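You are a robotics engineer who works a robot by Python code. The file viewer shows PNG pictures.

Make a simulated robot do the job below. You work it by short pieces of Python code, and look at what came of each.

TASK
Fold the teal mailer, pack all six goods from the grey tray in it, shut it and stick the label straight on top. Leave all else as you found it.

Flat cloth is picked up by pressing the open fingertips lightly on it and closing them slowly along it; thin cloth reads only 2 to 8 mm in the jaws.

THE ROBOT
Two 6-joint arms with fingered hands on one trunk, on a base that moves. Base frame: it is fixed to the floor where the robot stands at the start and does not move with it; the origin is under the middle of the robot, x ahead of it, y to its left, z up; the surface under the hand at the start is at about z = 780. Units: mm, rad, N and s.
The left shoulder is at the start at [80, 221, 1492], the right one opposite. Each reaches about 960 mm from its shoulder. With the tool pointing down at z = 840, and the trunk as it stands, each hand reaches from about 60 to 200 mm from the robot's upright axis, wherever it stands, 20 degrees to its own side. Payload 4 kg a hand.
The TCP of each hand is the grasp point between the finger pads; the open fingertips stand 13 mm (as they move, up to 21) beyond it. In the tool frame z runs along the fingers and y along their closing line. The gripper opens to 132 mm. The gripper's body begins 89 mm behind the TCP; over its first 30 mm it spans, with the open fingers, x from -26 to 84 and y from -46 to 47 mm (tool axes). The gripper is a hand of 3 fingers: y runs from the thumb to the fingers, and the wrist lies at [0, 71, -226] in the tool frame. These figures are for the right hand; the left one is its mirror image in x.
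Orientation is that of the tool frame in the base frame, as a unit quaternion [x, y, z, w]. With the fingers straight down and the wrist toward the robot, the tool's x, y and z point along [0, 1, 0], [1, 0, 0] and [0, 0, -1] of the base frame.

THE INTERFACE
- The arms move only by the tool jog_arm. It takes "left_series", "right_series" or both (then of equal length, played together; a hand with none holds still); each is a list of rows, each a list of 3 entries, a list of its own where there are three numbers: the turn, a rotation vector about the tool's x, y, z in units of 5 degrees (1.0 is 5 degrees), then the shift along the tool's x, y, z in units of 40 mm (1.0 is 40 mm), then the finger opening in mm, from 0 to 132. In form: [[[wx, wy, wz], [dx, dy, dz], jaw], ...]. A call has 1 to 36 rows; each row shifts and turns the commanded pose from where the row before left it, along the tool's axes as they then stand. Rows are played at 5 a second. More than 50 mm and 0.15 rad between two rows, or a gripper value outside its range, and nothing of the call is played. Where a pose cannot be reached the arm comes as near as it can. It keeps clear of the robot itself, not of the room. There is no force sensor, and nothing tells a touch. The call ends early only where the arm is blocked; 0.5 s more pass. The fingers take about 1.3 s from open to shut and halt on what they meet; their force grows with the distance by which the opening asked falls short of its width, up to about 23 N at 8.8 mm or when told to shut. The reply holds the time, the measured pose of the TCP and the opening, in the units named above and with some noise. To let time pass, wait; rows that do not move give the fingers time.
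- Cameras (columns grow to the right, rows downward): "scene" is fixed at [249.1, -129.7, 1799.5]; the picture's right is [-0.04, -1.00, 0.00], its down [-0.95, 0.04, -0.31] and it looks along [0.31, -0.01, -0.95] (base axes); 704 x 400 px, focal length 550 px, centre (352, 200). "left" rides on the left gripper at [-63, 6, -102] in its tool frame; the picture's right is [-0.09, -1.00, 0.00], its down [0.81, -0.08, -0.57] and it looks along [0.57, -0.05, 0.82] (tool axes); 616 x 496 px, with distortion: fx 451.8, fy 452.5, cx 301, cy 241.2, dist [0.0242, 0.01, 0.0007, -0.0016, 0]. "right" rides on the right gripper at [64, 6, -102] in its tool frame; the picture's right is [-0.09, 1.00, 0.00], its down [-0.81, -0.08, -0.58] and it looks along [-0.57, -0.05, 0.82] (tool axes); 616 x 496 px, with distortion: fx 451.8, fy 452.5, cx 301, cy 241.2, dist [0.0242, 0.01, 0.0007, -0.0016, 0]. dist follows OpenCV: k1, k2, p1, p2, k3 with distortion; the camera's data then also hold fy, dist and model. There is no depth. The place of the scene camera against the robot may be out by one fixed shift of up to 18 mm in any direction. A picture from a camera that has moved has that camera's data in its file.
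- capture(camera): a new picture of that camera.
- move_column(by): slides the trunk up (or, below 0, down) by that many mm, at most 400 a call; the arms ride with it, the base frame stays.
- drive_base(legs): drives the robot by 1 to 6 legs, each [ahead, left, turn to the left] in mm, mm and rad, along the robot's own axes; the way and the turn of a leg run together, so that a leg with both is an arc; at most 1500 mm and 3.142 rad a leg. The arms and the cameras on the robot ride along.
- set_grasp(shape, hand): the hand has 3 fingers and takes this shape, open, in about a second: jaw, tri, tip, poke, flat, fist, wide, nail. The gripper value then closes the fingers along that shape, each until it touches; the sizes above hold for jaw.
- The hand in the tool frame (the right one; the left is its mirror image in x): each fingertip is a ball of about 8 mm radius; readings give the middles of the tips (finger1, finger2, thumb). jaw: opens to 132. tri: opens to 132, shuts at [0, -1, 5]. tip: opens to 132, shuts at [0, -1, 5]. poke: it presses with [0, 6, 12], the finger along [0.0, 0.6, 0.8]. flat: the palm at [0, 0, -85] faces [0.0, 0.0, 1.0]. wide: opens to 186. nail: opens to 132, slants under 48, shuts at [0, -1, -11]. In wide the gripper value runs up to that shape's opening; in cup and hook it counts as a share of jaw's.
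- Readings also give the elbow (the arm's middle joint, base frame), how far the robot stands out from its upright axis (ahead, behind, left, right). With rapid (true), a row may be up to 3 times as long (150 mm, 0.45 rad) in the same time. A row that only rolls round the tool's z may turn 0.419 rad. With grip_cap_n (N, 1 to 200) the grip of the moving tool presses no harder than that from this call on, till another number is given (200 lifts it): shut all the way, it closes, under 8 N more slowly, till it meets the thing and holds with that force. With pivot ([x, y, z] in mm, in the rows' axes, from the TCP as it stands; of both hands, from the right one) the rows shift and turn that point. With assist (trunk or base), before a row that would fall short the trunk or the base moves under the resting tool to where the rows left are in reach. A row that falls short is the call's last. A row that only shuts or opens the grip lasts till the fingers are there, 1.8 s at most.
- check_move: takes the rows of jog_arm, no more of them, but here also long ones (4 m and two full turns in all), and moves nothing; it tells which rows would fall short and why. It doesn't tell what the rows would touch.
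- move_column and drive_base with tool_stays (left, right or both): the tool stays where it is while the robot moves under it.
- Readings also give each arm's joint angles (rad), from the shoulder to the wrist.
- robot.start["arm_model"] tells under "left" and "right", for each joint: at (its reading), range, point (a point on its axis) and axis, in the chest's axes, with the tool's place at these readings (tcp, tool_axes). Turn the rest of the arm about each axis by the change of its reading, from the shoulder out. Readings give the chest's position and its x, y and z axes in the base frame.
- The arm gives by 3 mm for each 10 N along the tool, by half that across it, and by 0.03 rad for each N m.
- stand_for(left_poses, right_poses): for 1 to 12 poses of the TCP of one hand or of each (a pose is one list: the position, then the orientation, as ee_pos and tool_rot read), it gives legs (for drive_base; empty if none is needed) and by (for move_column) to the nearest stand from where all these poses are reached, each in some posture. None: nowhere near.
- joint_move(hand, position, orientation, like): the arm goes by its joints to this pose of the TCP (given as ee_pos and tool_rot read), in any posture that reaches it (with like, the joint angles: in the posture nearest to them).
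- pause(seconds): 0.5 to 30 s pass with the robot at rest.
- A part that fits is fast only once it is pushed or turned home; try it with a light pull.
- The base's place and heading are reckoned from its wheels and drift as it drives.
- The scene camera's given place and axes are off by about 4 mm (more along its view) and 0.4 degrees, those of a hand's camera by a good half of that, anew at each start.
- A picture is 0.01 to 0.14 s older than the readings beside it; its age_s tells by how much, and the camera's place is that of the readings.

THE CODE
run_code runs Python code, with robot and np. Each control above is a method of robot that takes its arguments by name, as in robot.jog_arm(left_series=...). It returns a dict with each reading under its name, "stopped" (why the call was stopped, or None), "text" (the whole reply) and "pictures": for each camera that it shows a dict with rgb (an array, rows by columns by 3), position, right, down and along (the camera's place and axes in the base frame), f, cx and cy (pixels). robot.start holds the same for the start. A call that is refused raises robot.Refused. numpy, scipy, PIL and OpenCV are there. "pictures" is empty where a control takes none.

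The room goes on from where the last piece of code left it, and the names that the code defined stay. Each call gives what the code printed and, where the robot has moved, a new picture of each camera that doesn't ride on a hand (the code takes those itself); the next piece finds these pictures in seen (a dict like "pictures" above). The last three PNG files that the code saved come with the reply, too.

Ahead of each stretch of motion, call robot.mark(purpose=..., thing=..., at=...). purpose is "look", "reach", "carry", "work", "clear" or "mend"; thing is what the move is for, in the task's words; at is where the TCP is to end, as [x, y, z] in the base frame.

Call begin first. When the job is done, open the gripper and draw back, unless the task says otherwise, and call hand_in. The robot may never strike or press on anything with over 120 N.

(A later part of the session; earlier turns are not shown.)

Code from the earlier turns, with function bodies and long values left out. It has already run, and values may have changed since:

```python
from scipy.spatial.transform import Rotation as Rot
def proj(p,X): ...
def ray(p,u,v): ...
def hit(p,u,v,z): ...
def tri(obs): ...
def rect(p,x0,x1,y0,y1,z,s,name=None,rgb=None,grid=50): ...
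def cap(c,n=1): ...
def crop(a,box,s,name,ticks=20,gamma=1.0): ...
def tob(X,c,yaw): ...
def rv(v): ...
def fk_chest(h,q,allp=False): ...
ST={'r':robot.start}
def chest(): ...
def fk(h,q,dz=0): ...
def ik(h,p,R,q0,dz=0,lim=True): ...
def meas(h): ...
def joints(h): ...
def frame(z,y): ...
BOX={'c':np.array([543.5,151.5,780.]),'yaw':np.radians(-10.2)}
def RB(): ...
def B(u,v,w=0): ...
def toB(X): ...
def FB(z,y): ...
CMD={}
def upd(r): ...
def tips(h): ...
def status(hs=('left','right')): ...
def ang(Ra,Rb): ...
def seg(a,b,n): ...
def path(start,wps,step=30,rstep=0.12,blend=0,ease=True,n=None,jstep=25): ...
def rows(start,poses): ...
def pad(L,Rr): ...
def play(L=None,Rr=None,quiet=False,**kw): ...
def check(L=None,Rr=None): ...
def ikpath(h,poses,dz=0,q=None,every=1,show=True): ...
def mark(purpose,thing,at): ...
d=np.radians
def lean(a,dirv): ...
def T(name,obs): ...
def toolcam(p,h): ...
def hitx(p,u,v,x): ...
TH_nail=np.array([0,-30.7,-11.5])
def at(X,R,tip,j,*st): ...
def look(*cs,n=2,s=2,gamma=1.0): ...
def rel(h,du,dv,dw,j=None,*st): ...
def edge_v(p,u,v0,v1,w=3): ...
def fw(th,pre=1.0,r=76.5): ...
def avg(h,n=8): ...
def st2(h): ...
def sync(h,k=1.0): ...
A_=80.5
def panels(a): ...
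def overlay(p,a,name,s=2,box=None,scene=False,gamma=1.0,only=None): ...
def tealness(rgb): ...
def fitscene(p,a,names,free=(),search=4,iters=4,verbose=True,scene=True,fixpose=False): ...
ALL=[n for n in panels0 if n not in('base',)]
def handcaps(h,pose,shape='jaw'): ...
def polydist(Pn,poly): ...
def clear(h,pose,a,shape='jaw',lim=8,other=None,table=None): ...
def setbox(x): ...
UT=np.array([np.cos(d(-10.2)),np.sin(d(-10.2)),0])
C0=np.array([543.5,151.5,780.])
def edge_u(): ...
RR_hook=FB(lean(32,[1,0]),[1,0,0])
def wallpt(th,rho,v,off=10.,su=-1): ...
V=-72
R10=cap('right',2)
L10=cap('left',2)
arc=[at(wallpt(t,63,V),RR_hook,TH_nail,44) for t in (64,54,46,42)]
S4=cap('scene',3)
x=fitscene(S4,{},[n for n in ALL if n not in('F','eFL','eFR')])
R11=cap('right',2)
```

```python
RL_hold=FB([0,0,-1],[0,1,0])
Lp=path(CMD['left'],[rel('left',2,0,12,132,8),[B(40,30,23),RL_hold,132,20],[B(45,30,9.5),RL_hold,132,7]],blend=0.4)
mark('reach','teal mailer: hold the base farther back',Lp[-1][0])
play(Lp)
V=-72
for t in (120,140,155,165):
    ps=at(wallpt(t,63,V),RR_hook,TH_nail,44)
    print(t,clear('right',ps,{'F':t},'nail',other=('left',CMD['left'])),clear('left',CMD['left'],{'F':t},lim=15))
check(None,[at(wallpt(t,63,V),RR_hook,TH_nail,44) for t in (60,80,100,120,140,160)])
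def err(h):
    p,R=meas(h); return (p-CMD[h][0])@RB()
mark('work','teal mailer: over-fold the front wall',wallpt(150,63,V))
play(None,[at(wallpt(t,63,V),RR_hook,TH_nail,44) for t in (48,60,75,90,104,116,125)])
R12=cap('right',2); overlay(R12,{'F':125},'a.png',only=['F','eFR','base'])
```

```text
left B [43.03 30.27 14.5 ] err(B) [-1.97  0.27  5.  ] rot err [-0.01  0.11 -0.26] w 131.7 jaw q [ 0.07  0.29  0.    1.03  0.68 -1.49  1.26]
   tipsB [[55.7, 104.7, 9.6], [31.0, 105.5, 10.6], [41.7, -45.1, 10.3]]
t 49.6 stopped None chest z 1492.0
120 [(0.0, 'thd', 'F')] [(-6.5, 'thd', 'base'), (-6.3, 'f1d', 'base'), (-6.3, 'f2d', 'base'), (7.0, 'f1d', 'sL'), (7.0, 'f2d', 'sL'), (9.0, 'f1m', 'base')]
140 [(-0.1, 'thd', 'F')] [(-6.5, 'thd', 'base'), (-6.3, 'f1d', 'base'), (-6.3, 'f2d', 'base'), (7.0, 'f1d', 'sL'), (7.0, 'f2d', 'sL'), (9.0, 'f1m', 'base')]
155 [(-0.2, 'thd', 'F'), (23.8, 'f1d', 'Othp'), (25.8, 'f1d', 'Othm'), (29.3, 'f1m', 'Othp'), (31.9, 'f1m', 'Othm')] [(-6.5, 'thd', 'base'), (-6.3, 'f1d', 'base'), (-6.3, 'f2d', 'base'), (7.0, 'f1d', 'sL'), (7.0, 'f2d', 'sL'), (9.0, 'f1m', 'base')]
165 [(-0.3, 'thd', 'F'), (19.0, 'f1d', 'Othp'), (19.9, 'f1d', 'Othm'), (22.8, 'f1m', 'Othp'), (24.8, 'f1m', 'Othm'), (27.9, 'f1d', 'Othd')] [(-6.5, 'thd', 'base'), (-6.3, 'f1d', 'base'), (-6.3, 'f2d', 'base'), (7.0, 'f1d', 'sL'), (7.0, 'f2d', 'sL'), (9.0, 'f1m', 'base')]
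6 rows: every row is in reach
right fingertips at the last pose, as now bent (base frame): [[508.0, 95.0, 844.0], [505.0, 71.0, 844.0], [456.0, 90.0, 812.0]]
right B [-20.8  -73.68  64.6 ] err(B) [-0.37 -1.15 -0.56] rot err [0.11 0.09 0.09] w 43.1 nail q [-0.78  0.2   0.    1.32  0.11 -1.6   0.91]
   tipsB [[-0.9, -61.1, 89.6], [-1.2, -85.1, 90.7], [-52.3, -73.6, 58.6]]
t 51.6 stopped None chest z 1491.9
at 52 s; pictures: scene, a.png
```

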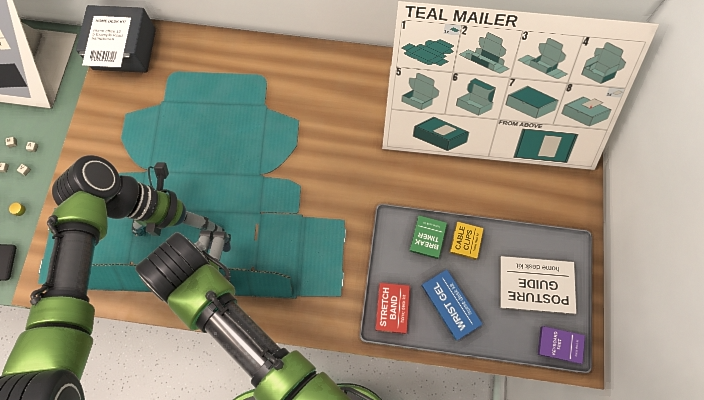

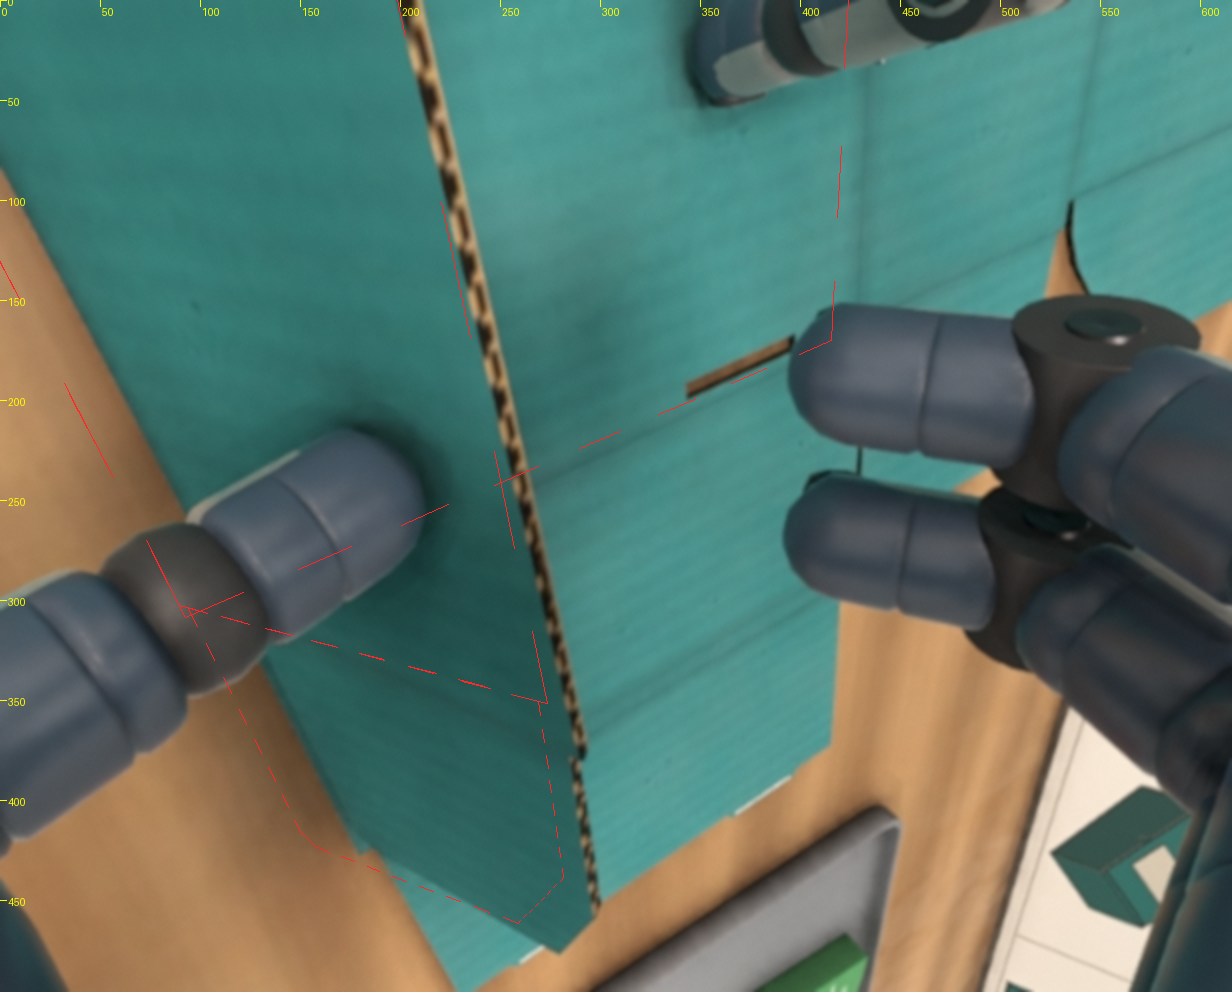

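```python
S5=cap('scene',3); NF=[n for n in ALL if n not in('F','eFL','eFR')]
x=fitscene(S5,{},NF,search=6,iters=6); setbox(x); status()
overlay(R12,{'F':118},'a.png',only=['F','eFR','base','sR','iR'])
L12=cap('left',2); overlay(L12,{'F':118},'b.png',only=['F','eFL','eFR','base'])
overlay(S5,{'F':118},'c.png',4,(20,60,380,340),True)
```

```text
fit [494.23 155.6   -4.77] n 235 rms 0.54
left B [40.94 30.91 15.  ] err(B) [ 0.78 -0.04  5.5 ] rot err [ 0.12 -0.34  0.55] w 131.9 jaw q [ 0.07  0.28  0.    1.03  0.69 -1.48  1.27]
   tipsB [[54.4, 105.3, 10.4], [30.2, 104.7, 10.1], [39.0, -44.0, 11.2]]
right B [-28.96 -70.55  64.6 ] err(B) [-0.41 -1.14 -0.56] rot err [0.12 0.09 0.09] w 43.1 nail q [-0.78  0.2   0.    1.32  0.11 -1.6   0.91]
   tipsB [[-8.6, -58.6, 89.6], [-9.7, -82.6, 90.7], [-60.4, -69.5, 58.6]]
t 51.6 stopped None chest z 1491.9
at 52 s; pictures: a.png, b.png, c.png
```

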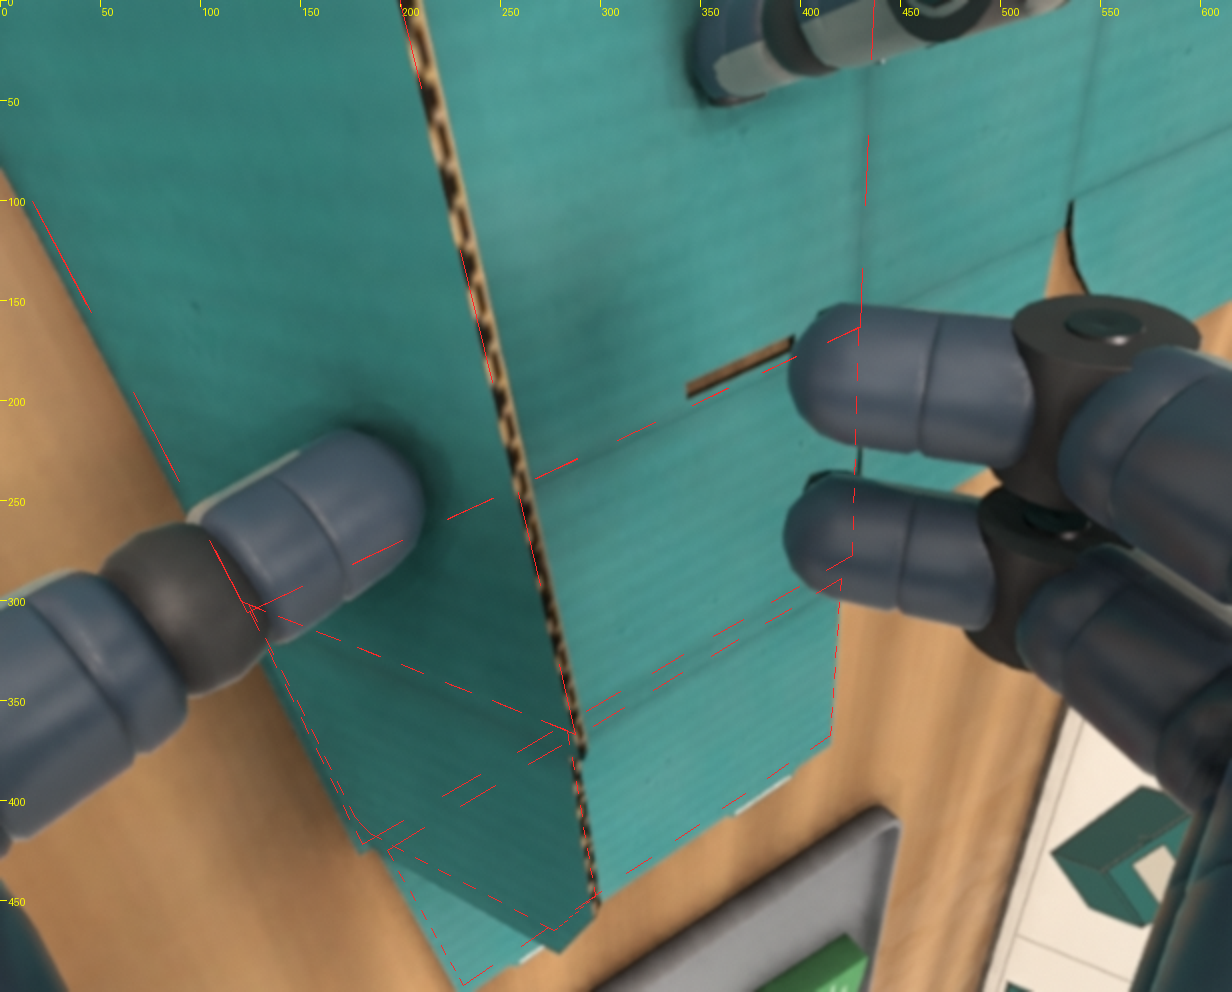

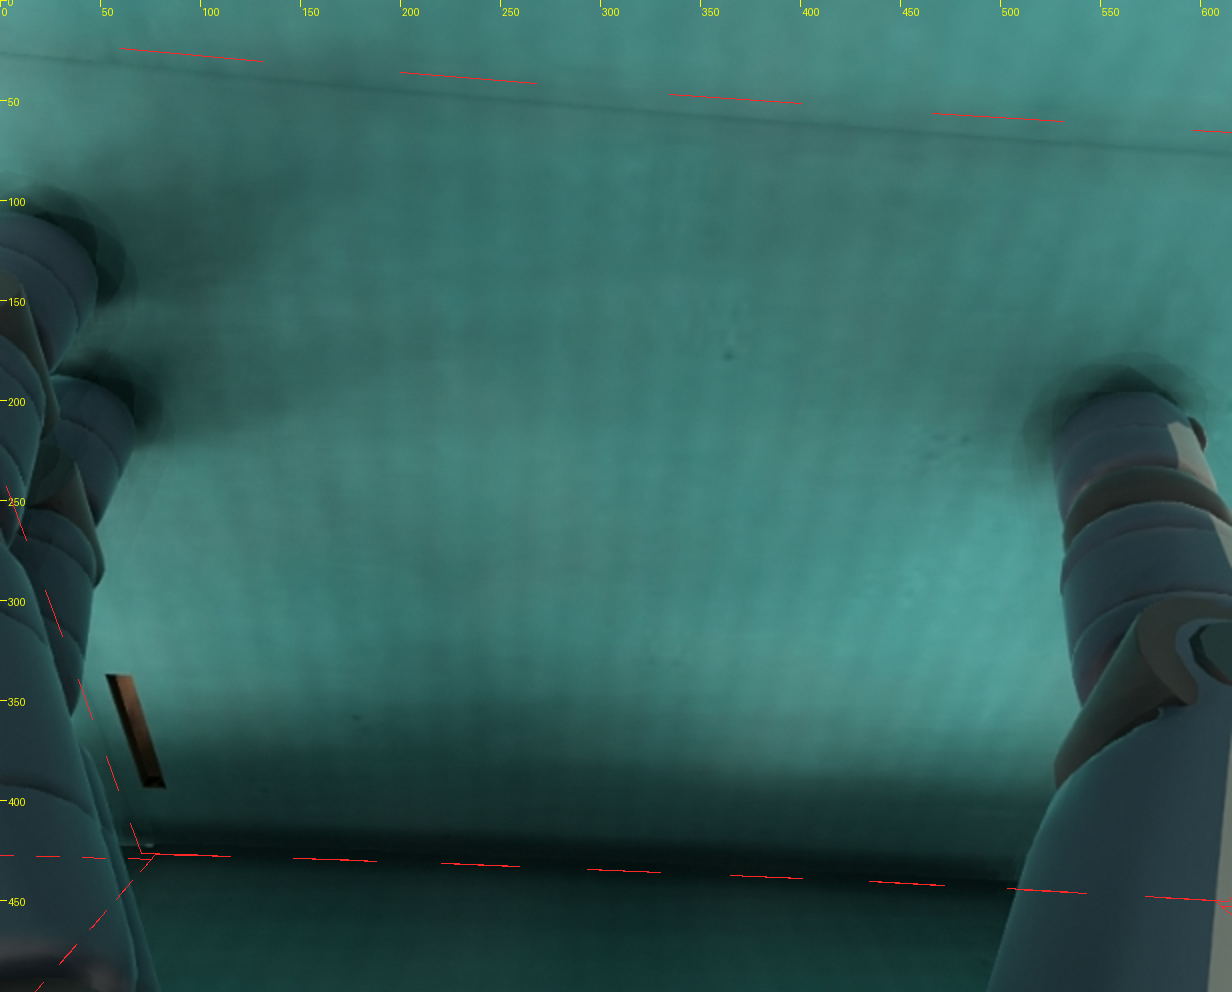

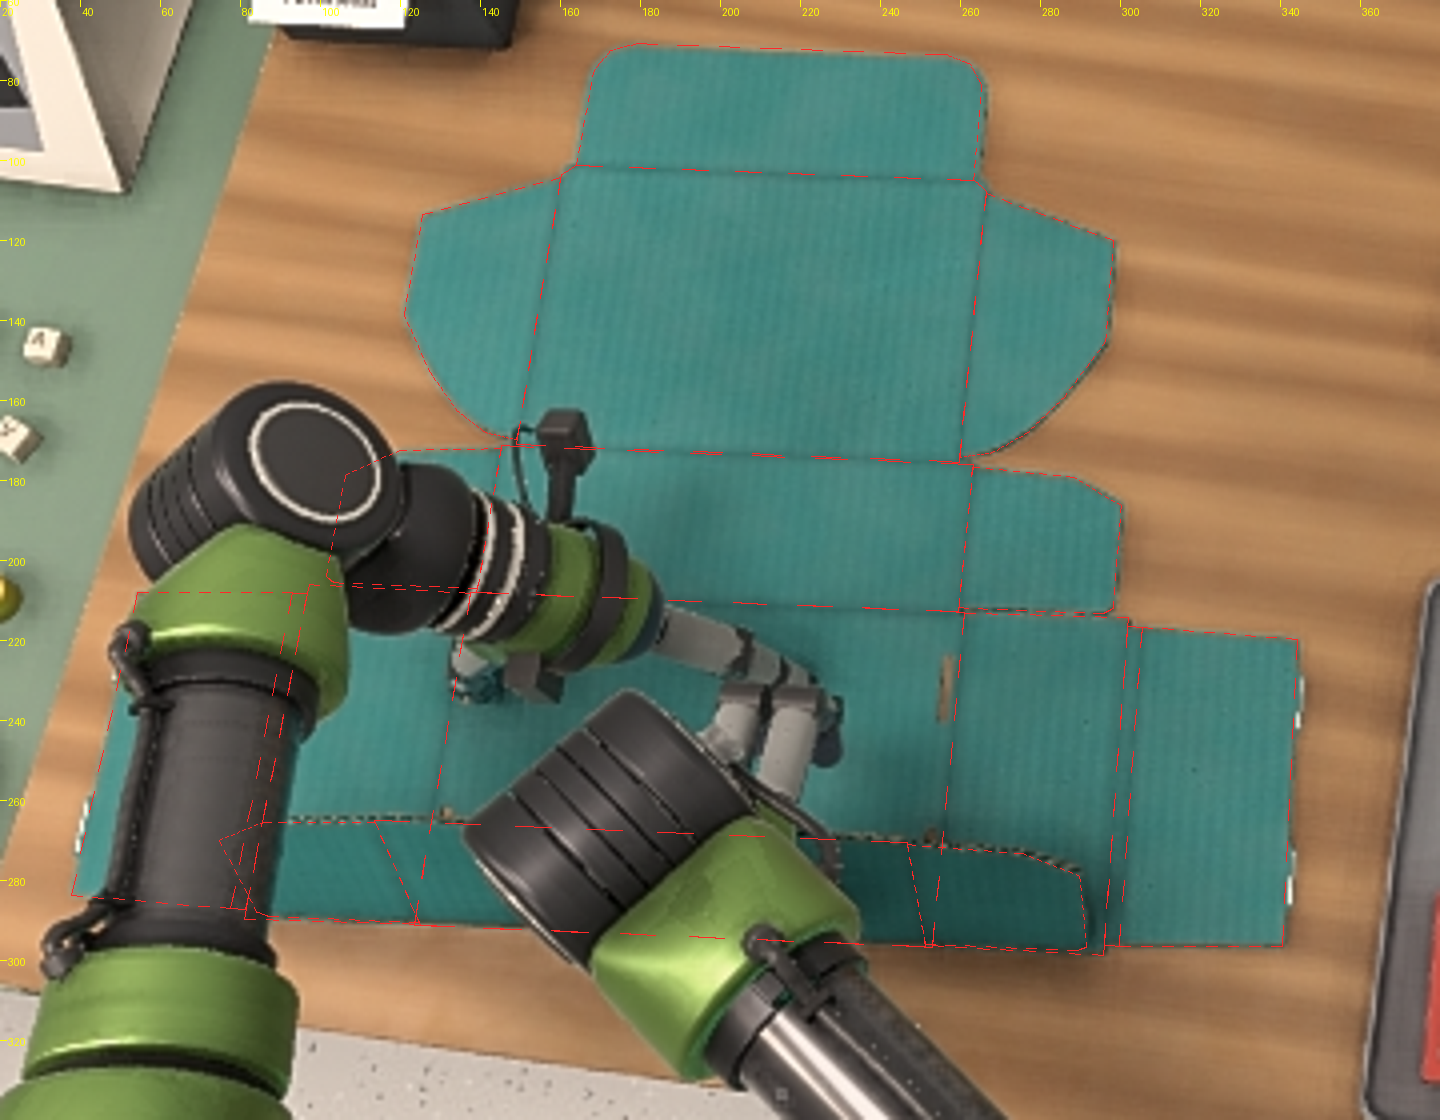

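```python
V=-70
mark('work','teal mailer: over-fold the front wall',wallpt(155,63,V))
Lp=[rel('left',0,0,-2),rel('left',0,0,-4)]
play(Lp,[CMD['right'],CMD['right']]+[at(wallpt(t,62,V),RR_hook,TH_nail,44) for t in (126,134,141)])
e=err('right'); print(e)
if e[2]<3.5:
    play(None,[at(wallpt(t,62,V),RR_hook,TH_nail,44) for t in (148,155)]); status(['left'])
R12=cap('right',2); S5=cap('scene',3); x=fitscene(S5,{},NF,search=6,iters=6); setbox(x)
overlay(R12,{'F':153},'a.png',only=['F','eFR','base'])
```

```text
left B [40.81 31.3  14.5 ] err(B) [0.65 0.36 9.  ] rot err [ 0.24 -0.45  0.55] w 131.8 jaw q [ 0.07  0.29  0.    1.03  0.69 -1.48  1.27]
   tipsB [[54.2, 105.7, 10.1], [30.1, 105.1, 9.7], [38.8, -43.6, 10.6]]
right B [-10.39 -73.12  57.7 ] err(B) [-3.87 -1.55  3.09] rot err [0.09 0.42 0.17] w 43.1 nail q [-0.74  0.24  0.    1.24  0.11 -1.57  0.86]
   tipsB [[10.1, -61.2, 82.6], [9.0, -85.1, 83.7], [-42.9, -70.7, 52.0]]
t 53.3 stopped None chest z 1492.4
[-3.87 -1.55  3.09]
right B [ -2.31 -71.34  49.2 ] err(B) [-5.86  0.23  6.12] rot err [0.42 1.02 0.44] w 43.3 nail q [-0.73  0.27  0.    1.18  0.12 -1.55  0.84]
   tipsB [[18.4, -59.4, 74.0], [17.4, -83.4, 74.9], [-34.0, -70.5, 46.1]]
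t 54.4 stopped None chest z 1491.4
left B [40.15 30.75 14.7 ] err(B) [-0.01 -0.2   9.2 ] rot err [ 0.13 -0.68  0.66] w 131.7 jaw q [ 0.07  0.29  0.    1.02  0.69 -1.47  1.26]
   tipsB [[53.5, 105.2, 10.2], [29.3, 104.5, 9.7], [38.3, -44.1, 10.9]]
t 54.4 stopped None chest z 1491.4
fit [495.81 155.22  -4.04] n 232 rms 0.63
at 55 s; pictures: scene, a.png
```

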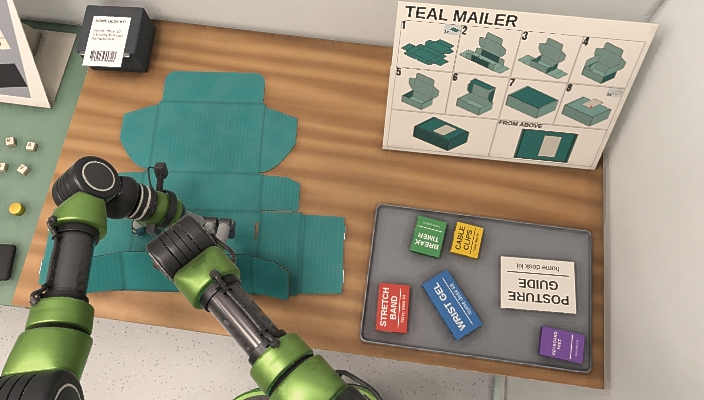

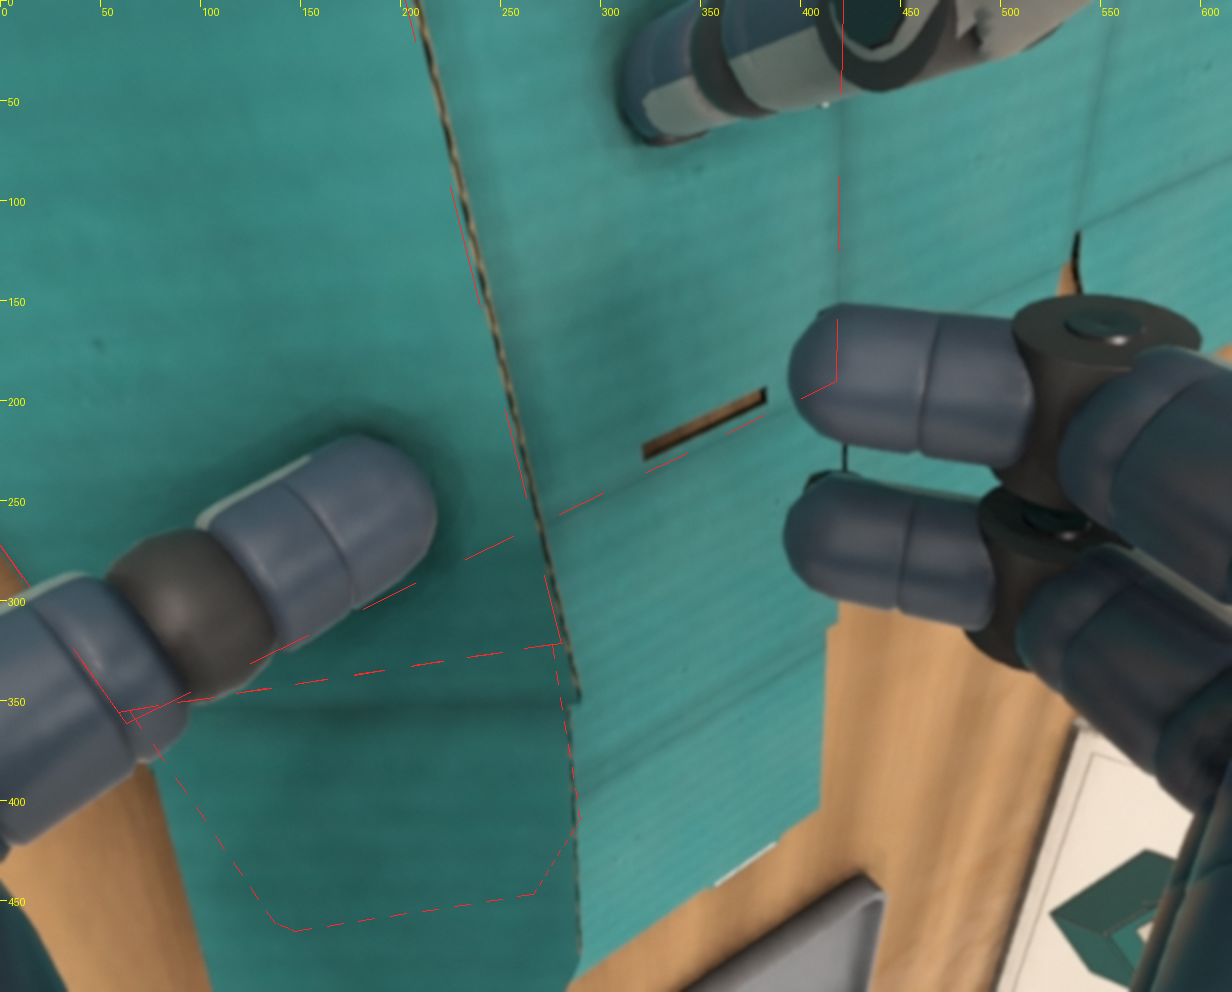

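```python
overlay(S5,{'F':144,'eFR':-20,'eFL':-20},'a.png',5,(40,190,360,320),True)
L12=cap('left',2); overlay(L12,{'F':144},'b.png',only=['F','eFL','eFR','base'],gamma=0.7)
mark('work','teal mailer: let the front wall spring back',wallpt(72,63,V))
play(None,[at(wallpt(t,62,V),RR_hook,TH_nail,44) for t in (146,132,118,104,90,78,70)])
S6=cap('scene',3); x=fitscene(S6,{},NF,search=6,iters=6); setbox(x)
R13=cap('right',2); overlay(R13,{'F':80},'c.png',only=['F','eFR','base'])
```

```text
right B [-79.18 -72.68  63.5 ] err(B) [-0.15 -0.71  0.84] rot err [ 0.04 -0.19  0.06] w 43.6 nail q [-0.86  0.1   0.    1.43  0.12 -1.61  0.99]
   tipsB [[-58.8, -61.0, 88.6], [-60.2, -85.0, 89.7], [-111.9, -71.3, 57.7]]
t 56.6 stopped None chest z 1491.3
fit [495.58 155.08  -3.99] n 219 rms 0.64
at 57 s; pictures: scene, a.png, b.png, c.png
```

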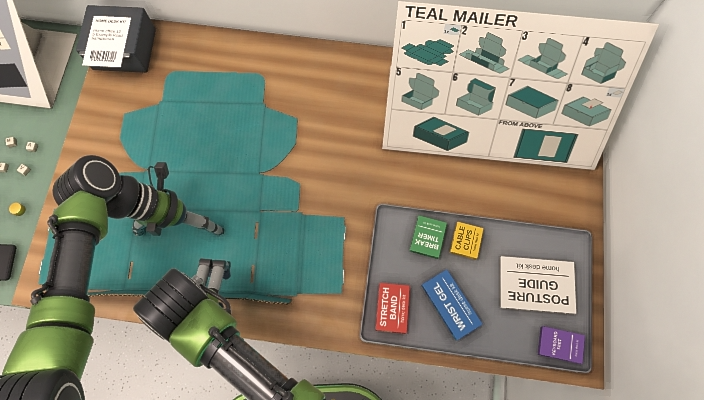

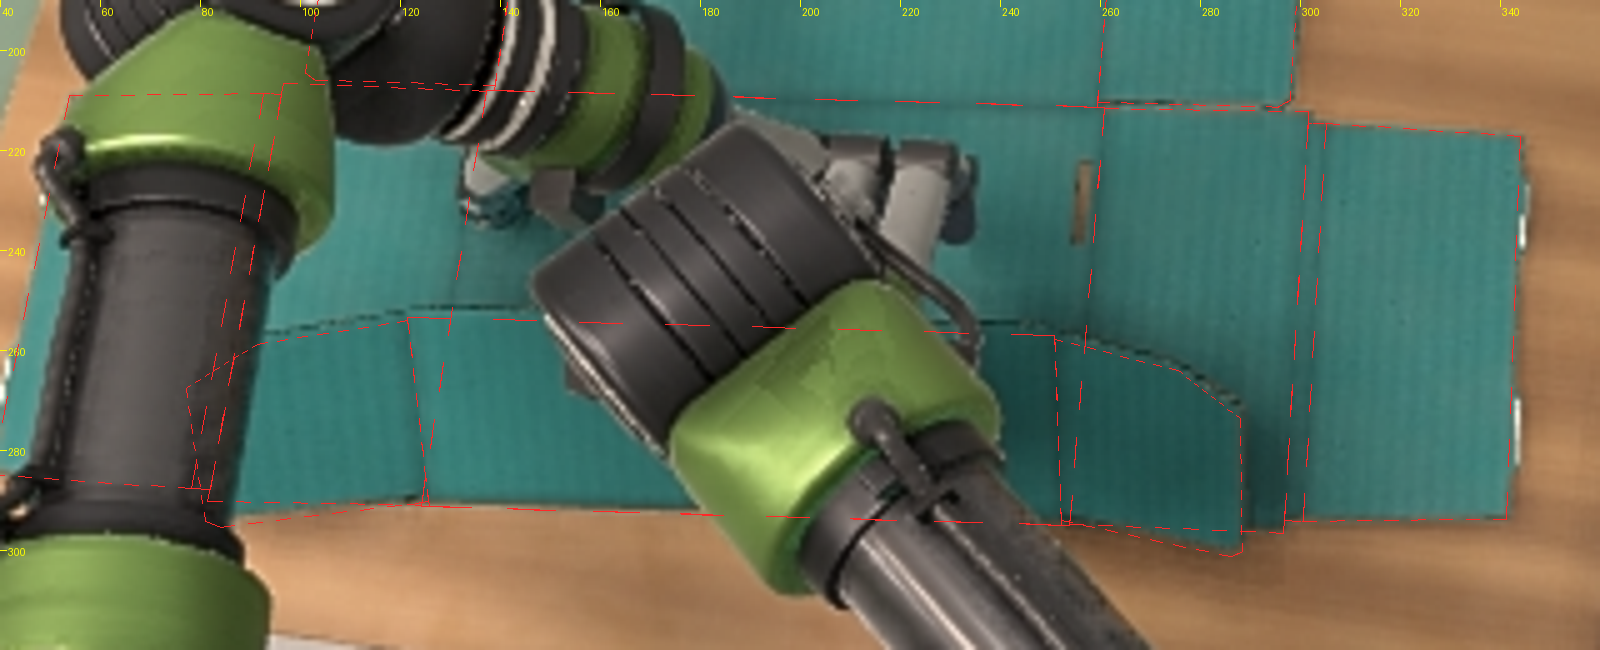

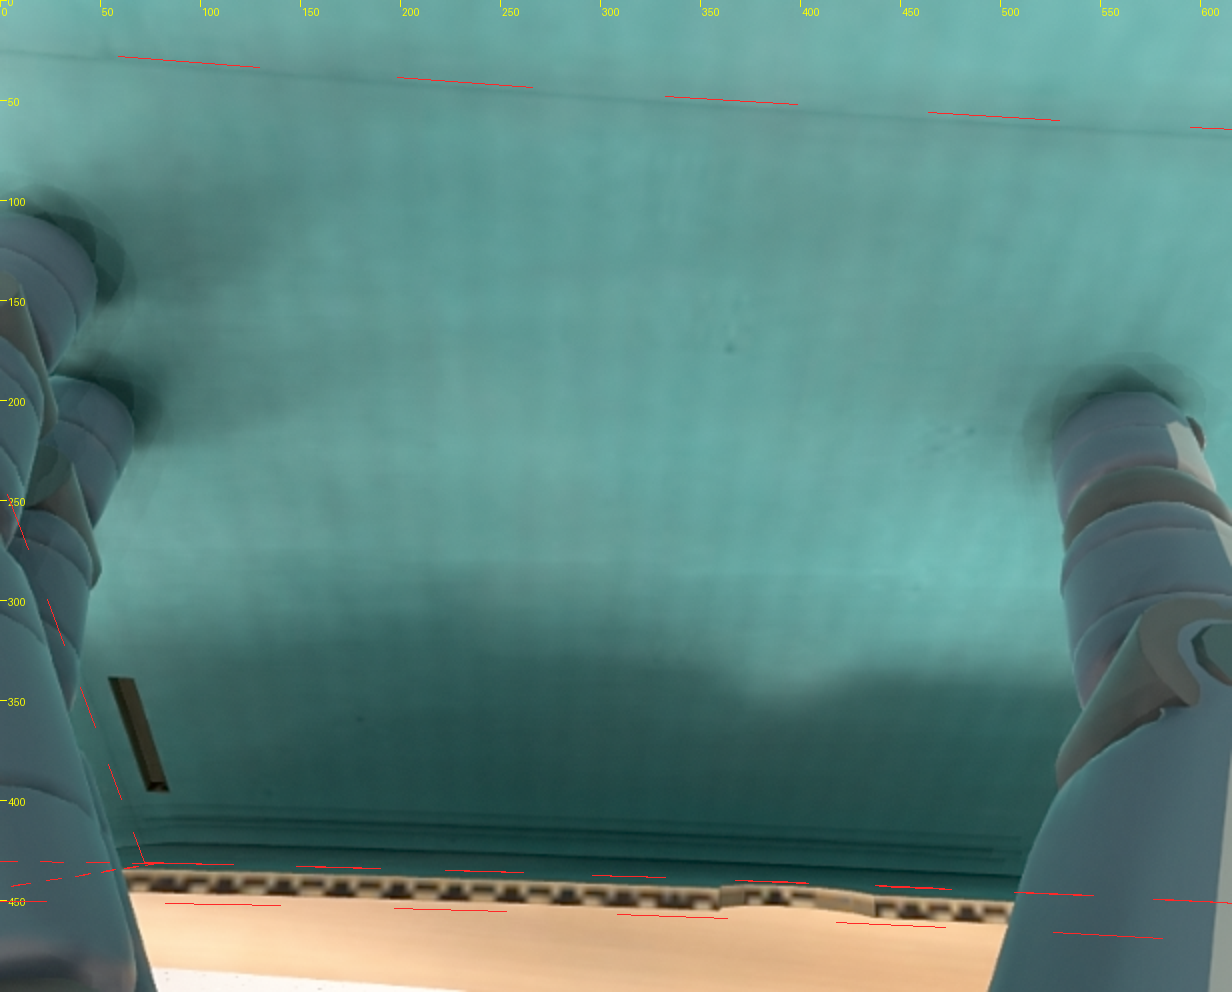

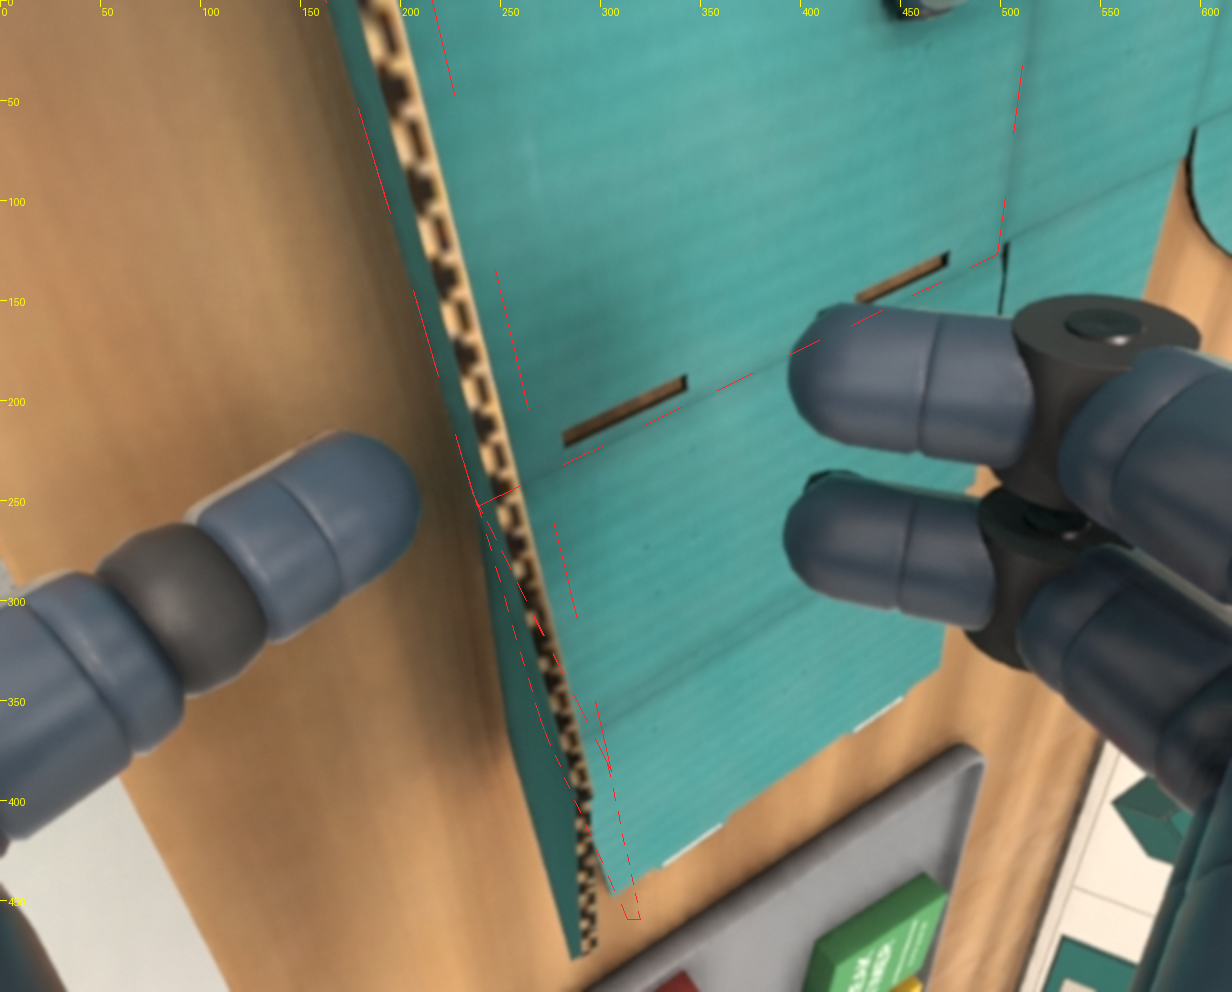

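```python
def wall_angle(p,uv_list,key='F',su=-1,H=77.5):
    out=[]
    for uv in uv_list:
        o=toB(p['position']); dd=ray(p,*uv)@RB()
        # intersect with the cylinder about the crease
        a=np.array([o[0]-su*A_,o[2]-1.5]); b=dd[[0,2]]
        A=b@b; Bq=a@b; C=a@a-H*H; t=(-Bq-np.sqrt(Bq*Bq-A*C))/A; q=a+t*b
        out.append(round(float(np.degrees(np.arctan2(q[1],su*q[0]))),1))
    return out
print(wall_angle(R13,[(203,50),(240,200),(283,370)]))
mark('work','teal mailer: set the front crease',wallpt(142,63,V))
play(None,[at(wallpt(t,62,V),RR_hook,TH_nail,44) for t in (78,92,106,120,132,140,144)])
for i in range(2):
    upd(robot.pause(seconds=3)); print(err('right'),ST['r']['right_fingertips'][2])
play(None,[at(wallpt(t,62,V),RR_hook,TH_nail,44) for t in (138,124,110,96,84,76)])
S6=cap('scene',3); x=fitscene(S6,{},NF,search=6,iters=6); setbox(x)
R14=cap('right',2); overlay(R14,{'F':80},'c.png',only=['F','eFR','base'])
```

```text
[76.8, 76.4, 76.0]
right B [ -7.19 -72.05  54.6 ] err(B) [-3.03 -0.05  2.25] rot err [0.12 0.6  0.09] w 43.5 nail q [-0.73  0.25  0.    1.21  0.11 -1.56  0.85]
   tipsB [[13.5, -60.4, 79.5], [12.1, -84.4, 80.5], [-40.0, -70.6, 49.2]]
t 58.6 stopped None chest z 1492.5
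[-2.93 -0.14  2.15] [-0.6, -30.8, -12.5]
[-2.83 -0.13  2.05] [-0.6, -30.8, -12.5]
right B [-72.34 -73.58  65.4 ] err(B) [ 0.8  -1.58 -0.16] rot err [ 0.14 -0.09  0.01] w 42.5 nail q [-0.85  0.12  0.    1.42  0.12 -1.61  0.98]
   tipsB [[-51.9, -62.0, 90.5], [-53.4, -86.0, 91.5], [-104.4, -72.2, 58.5]]
t 66.3 stopped None chest z 1491.6
fit [496.41 155.1   -3.92] n 235 rms 0.56
at 66 s; pictures: scene, c.png
```

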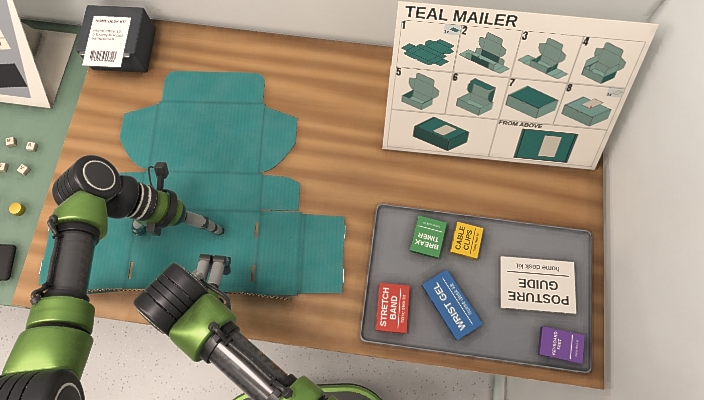

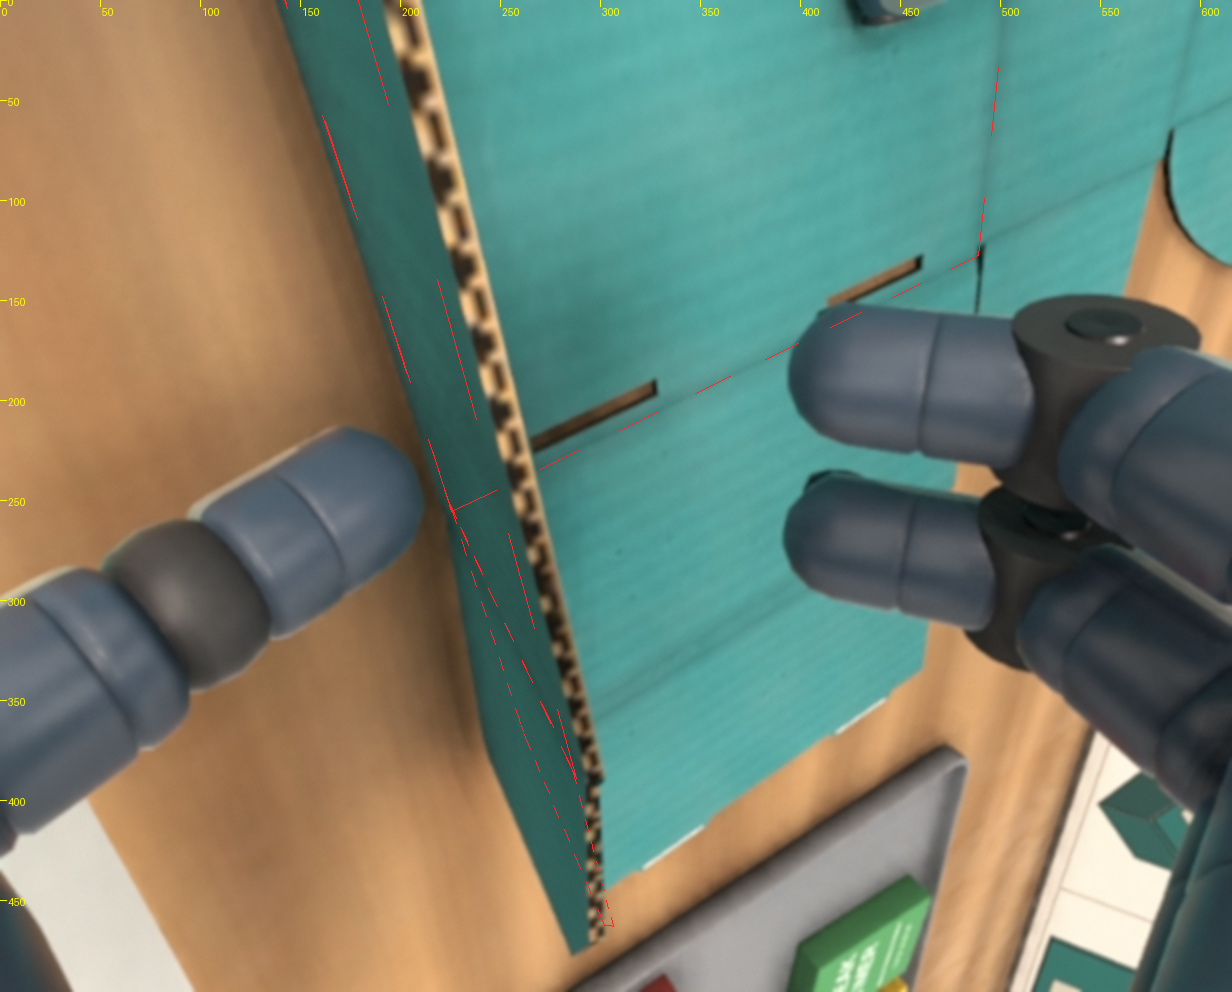

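```python
print(wall_angle(R14,[(216,50),(254,200),(295,370)]))
print(edge_u()); status()
R15=cap('right',2); print(np.abs(R15['rgb']-R14['rgb']).mean())
overlay(S6,{'F':83,'eFR':-8,'eFL':-8},'a.png',4,(20,60,400,350),True)
```

```text
[82.5, 82.5, 82.2]
-143.9148565210241
left B [38.91 30.24 14.4 ] err(B) [ 0.51 -0.47  8.9 ] rot err [ 0.12 -0.46  0.55] w 131.5 jaw q [ 0.07  0.29  0.    1.03  0.69 -1.48  1.27]
   tipsB [[53.4, 104.5, 9.9], [29.1, 105.7, 9.5], [35.8, -44.6, 10.6]]
right B [-73.25 -73.58  65.4 ] err(B) [ 0.8  -1.58 -0.16] rot err [ 0.14 -0.09  0.01] w 42.5 nail q [-0.85  0.12  0.    1.42  0.12 -1.61  0.98]
   tipsB [[-52.8, -62.0, 90.5], [-54.3, -86.0, 91.5], [-105.3, -72.1, 58.5]]
t 66.3 stopped None chest z 1491.6
13.922611
at 66 s; pictures: a.png
```

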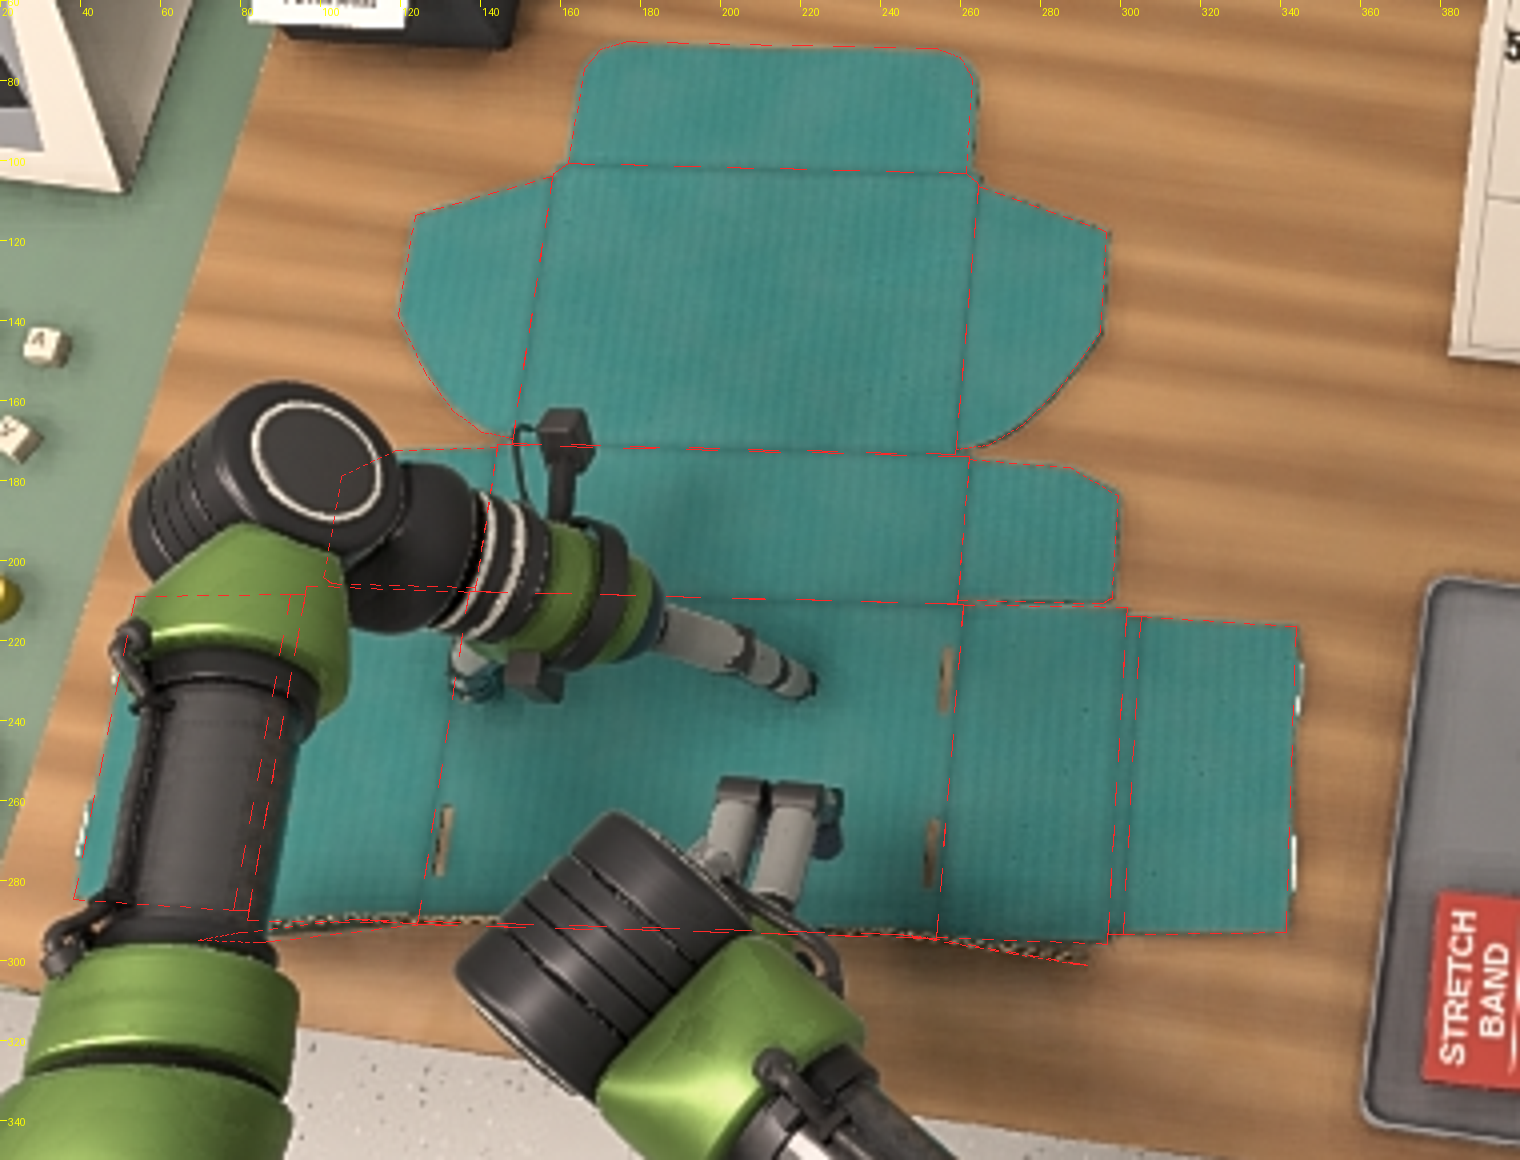

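```python
ANG={'F':82.5,'eFR':-7,'eFL':-6}
cF=C0-137*UT; RF=rv([0,0,d(-10.2)])
def BF(u,v,w): return cF+RF@np.array([u,v,w],float)
def THj(w): return np.array([0,-w/2-9,4.5])
def FIj(w): return np.array([0,w/2+8,5.])
def scan(h,poses,a,shape='jaw',lim=6,other=None,table=None,skip=()):
    worst={}
    for i,ps in enumerate(poses):
        aa=a[i] if isinstance(a,list) else a
        o=None
        if other: o=(other[0],other[1][min(i,len(other[1])-1)])+tuple(other[2:])
        for dd,n,k in clear(h,ps,aa,shape,lim,o,table):
            if k in skip: continue
            if (n,k) not in worst or dd<worst[(n,k)][0]: worst[(n,k)]=(dd,i)
    print(h,'near:',sorted([(v[0],v[1],*k) for k,v in worst.items()])[:10])
RL_p=FB(lean(20,[1,0]),[1,0,0]); VP=45
pin=wallpt(82.5,64,VP,off=0)
RLm=CMD['left'][1]@rv(0.45*Rot.from_matrix(CMD['left'][1].T@RL_p).as_rotvec())
Lp=path(CMD['left'],[rel('left',0,0,22,125,14),[B(-15,50,105),RLm,70],[pin+B(-3,0,48)-B(0,0,0),RL_p,44],[pin,RL_p,44,14]],blend=0.8,rstep=0.14)
RR_flap=RF@frame(lean(50,[0,1]),[0,1,0])
RRm=CMD['right'][1]@rv(0.2*Rot.from_matrix(CMD['right'][1].T@RR_flap).as_rotvec())
Rp=path(CMD['right'],[rel('right',-5,-10,42,44,20),[B(-20,-190,130),RRm,50,38],at(BF(235,-212,50),RR_flap,THj(70),70,38)],blend=0.8,rstep=0.14)
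print(len(Lp),len(Rp))
ikpath('left',Lp); ikpath('right',Rp)
scan('left',Lp,ANG,other=('right',Rp,'nail')); scan('right',Rp,ANG,'nail')
check(Lp,Rp)
```

```text
18 16
left ik err max 15.9 at 10 min [-0.04 -0.18  0.    0.98 -0.01 -2.01 -0.03] max [ 0.07  0.31  0.    1.87  0.69 -1.48  1.28] end [-0.04 -0.15  0.    1.73 -0.01 -1.93 -0.03]
right ik err max 0.0 at 2 min [-0.84 -0.05  0.    1.    0.06 -1.8  -1.34] max [-0.09  0.4   0.    1.78  0.17 -1.36  0.98] end [-0.09  0.4   0.    1.    0.17 -1.36 -1.34]
left near: [(-3.9, 0, 'thd', 'base'), (-3.7, 0, 'f1d', 'base'), (-3.7, 0, 'f2d', 'base')]
right near: []
18 rows: left hand would fall short: row 8, 9, 10, 11, 12, 13 (row 8: joint 5 at its end (1 is at the shoulder); short by 7.0 mm and 0.052 rad; another posture of the arm reaches the last pose; with assist the robot looks for a place from which the rows are in reach)
left fingertips at the last pose, as now bent (base frame): [[478.0, 190.0, 865.0], [480.0, 214.0, 865.0], [339.0, 212.0, 815.0]]
right fingertips at the last pose, as now bent (base frame): [[597.0, -38.0, 897.0], [620.0, -42.0, 897.0], [602.0, -79.0, 850.0]]
at 66 s; pictures: scene
```

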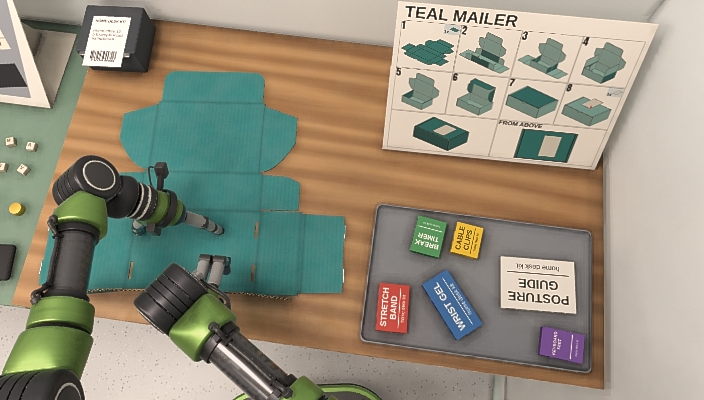

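```python
RL_p=FB(lean(28,[1,0]),[1,0,0])
RLm=FB(lean(22,[1,0]),[0.6,0.8,0])
Lp=path(CMD['left'],[rel('left',0,0,20,125,14),[B(-20,48,92),RLm,70],[pin+B(-8,0,40)-B(0,0,0),RL_p,44],[pin,RL_p,44,14]],blend=0.8,rstep=0.14)
ikpath('left',Lp); scan('left',Lp,ANG,other=('right',Rp,'nail'))
dR=RF@RB().T
endp=[cF+dR@(pin-BOX['c']),dR@RL_p,44]
ikpath('left',Lp+seg(Lp[-1],endp,4))
check(Lp+seg(Lp[-1],endp,4),Rp)
```

```text
left ik err max 0.0 at 3 min [-0.04 -0.26  0.    0.98 -0.01 -1.9  -0.03] max [ 0.12  0.31  0.    1.91  0.69 -1.48  1.28] end [-0.04 -0.23  0.    1.79 -0.01 -1.77 -0.03]
left near: [(-6.3, 10, 'thd', 'F'), (-3.9, 0, 'thd', 'base'), (-3.7, 0, 'f1d', 'base'), (-3.7, 0, 'f2d', 'base'), (5.1, 9, 'thm', 'F')]
left ik err max 0.0 at 3 min [-0.04 -0.45  0.    0.98 -0.06 -1.9  -0.29] max [ 0.12  0.31  0.    1.95  0.69 -1.48  1.28] end [ 0.11 -0.45  0.    1.95 -0.06 -1.71 -0.29]
22 rows: every row is in reach
left fingertips at the last pose, as now bent (base frame): [[391.0, 212.0, 875.0], [395.0, 236.0, 875.0], [263.0, 247.0, 806.0]]
right fingertips at the last pose, as now bent (base frame): [[597.0, -38.0, 897.0], [620.0, -42.0, 897.0], [602.0, -79.0, 850.0]]
at 66 s; pictures: scene
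```

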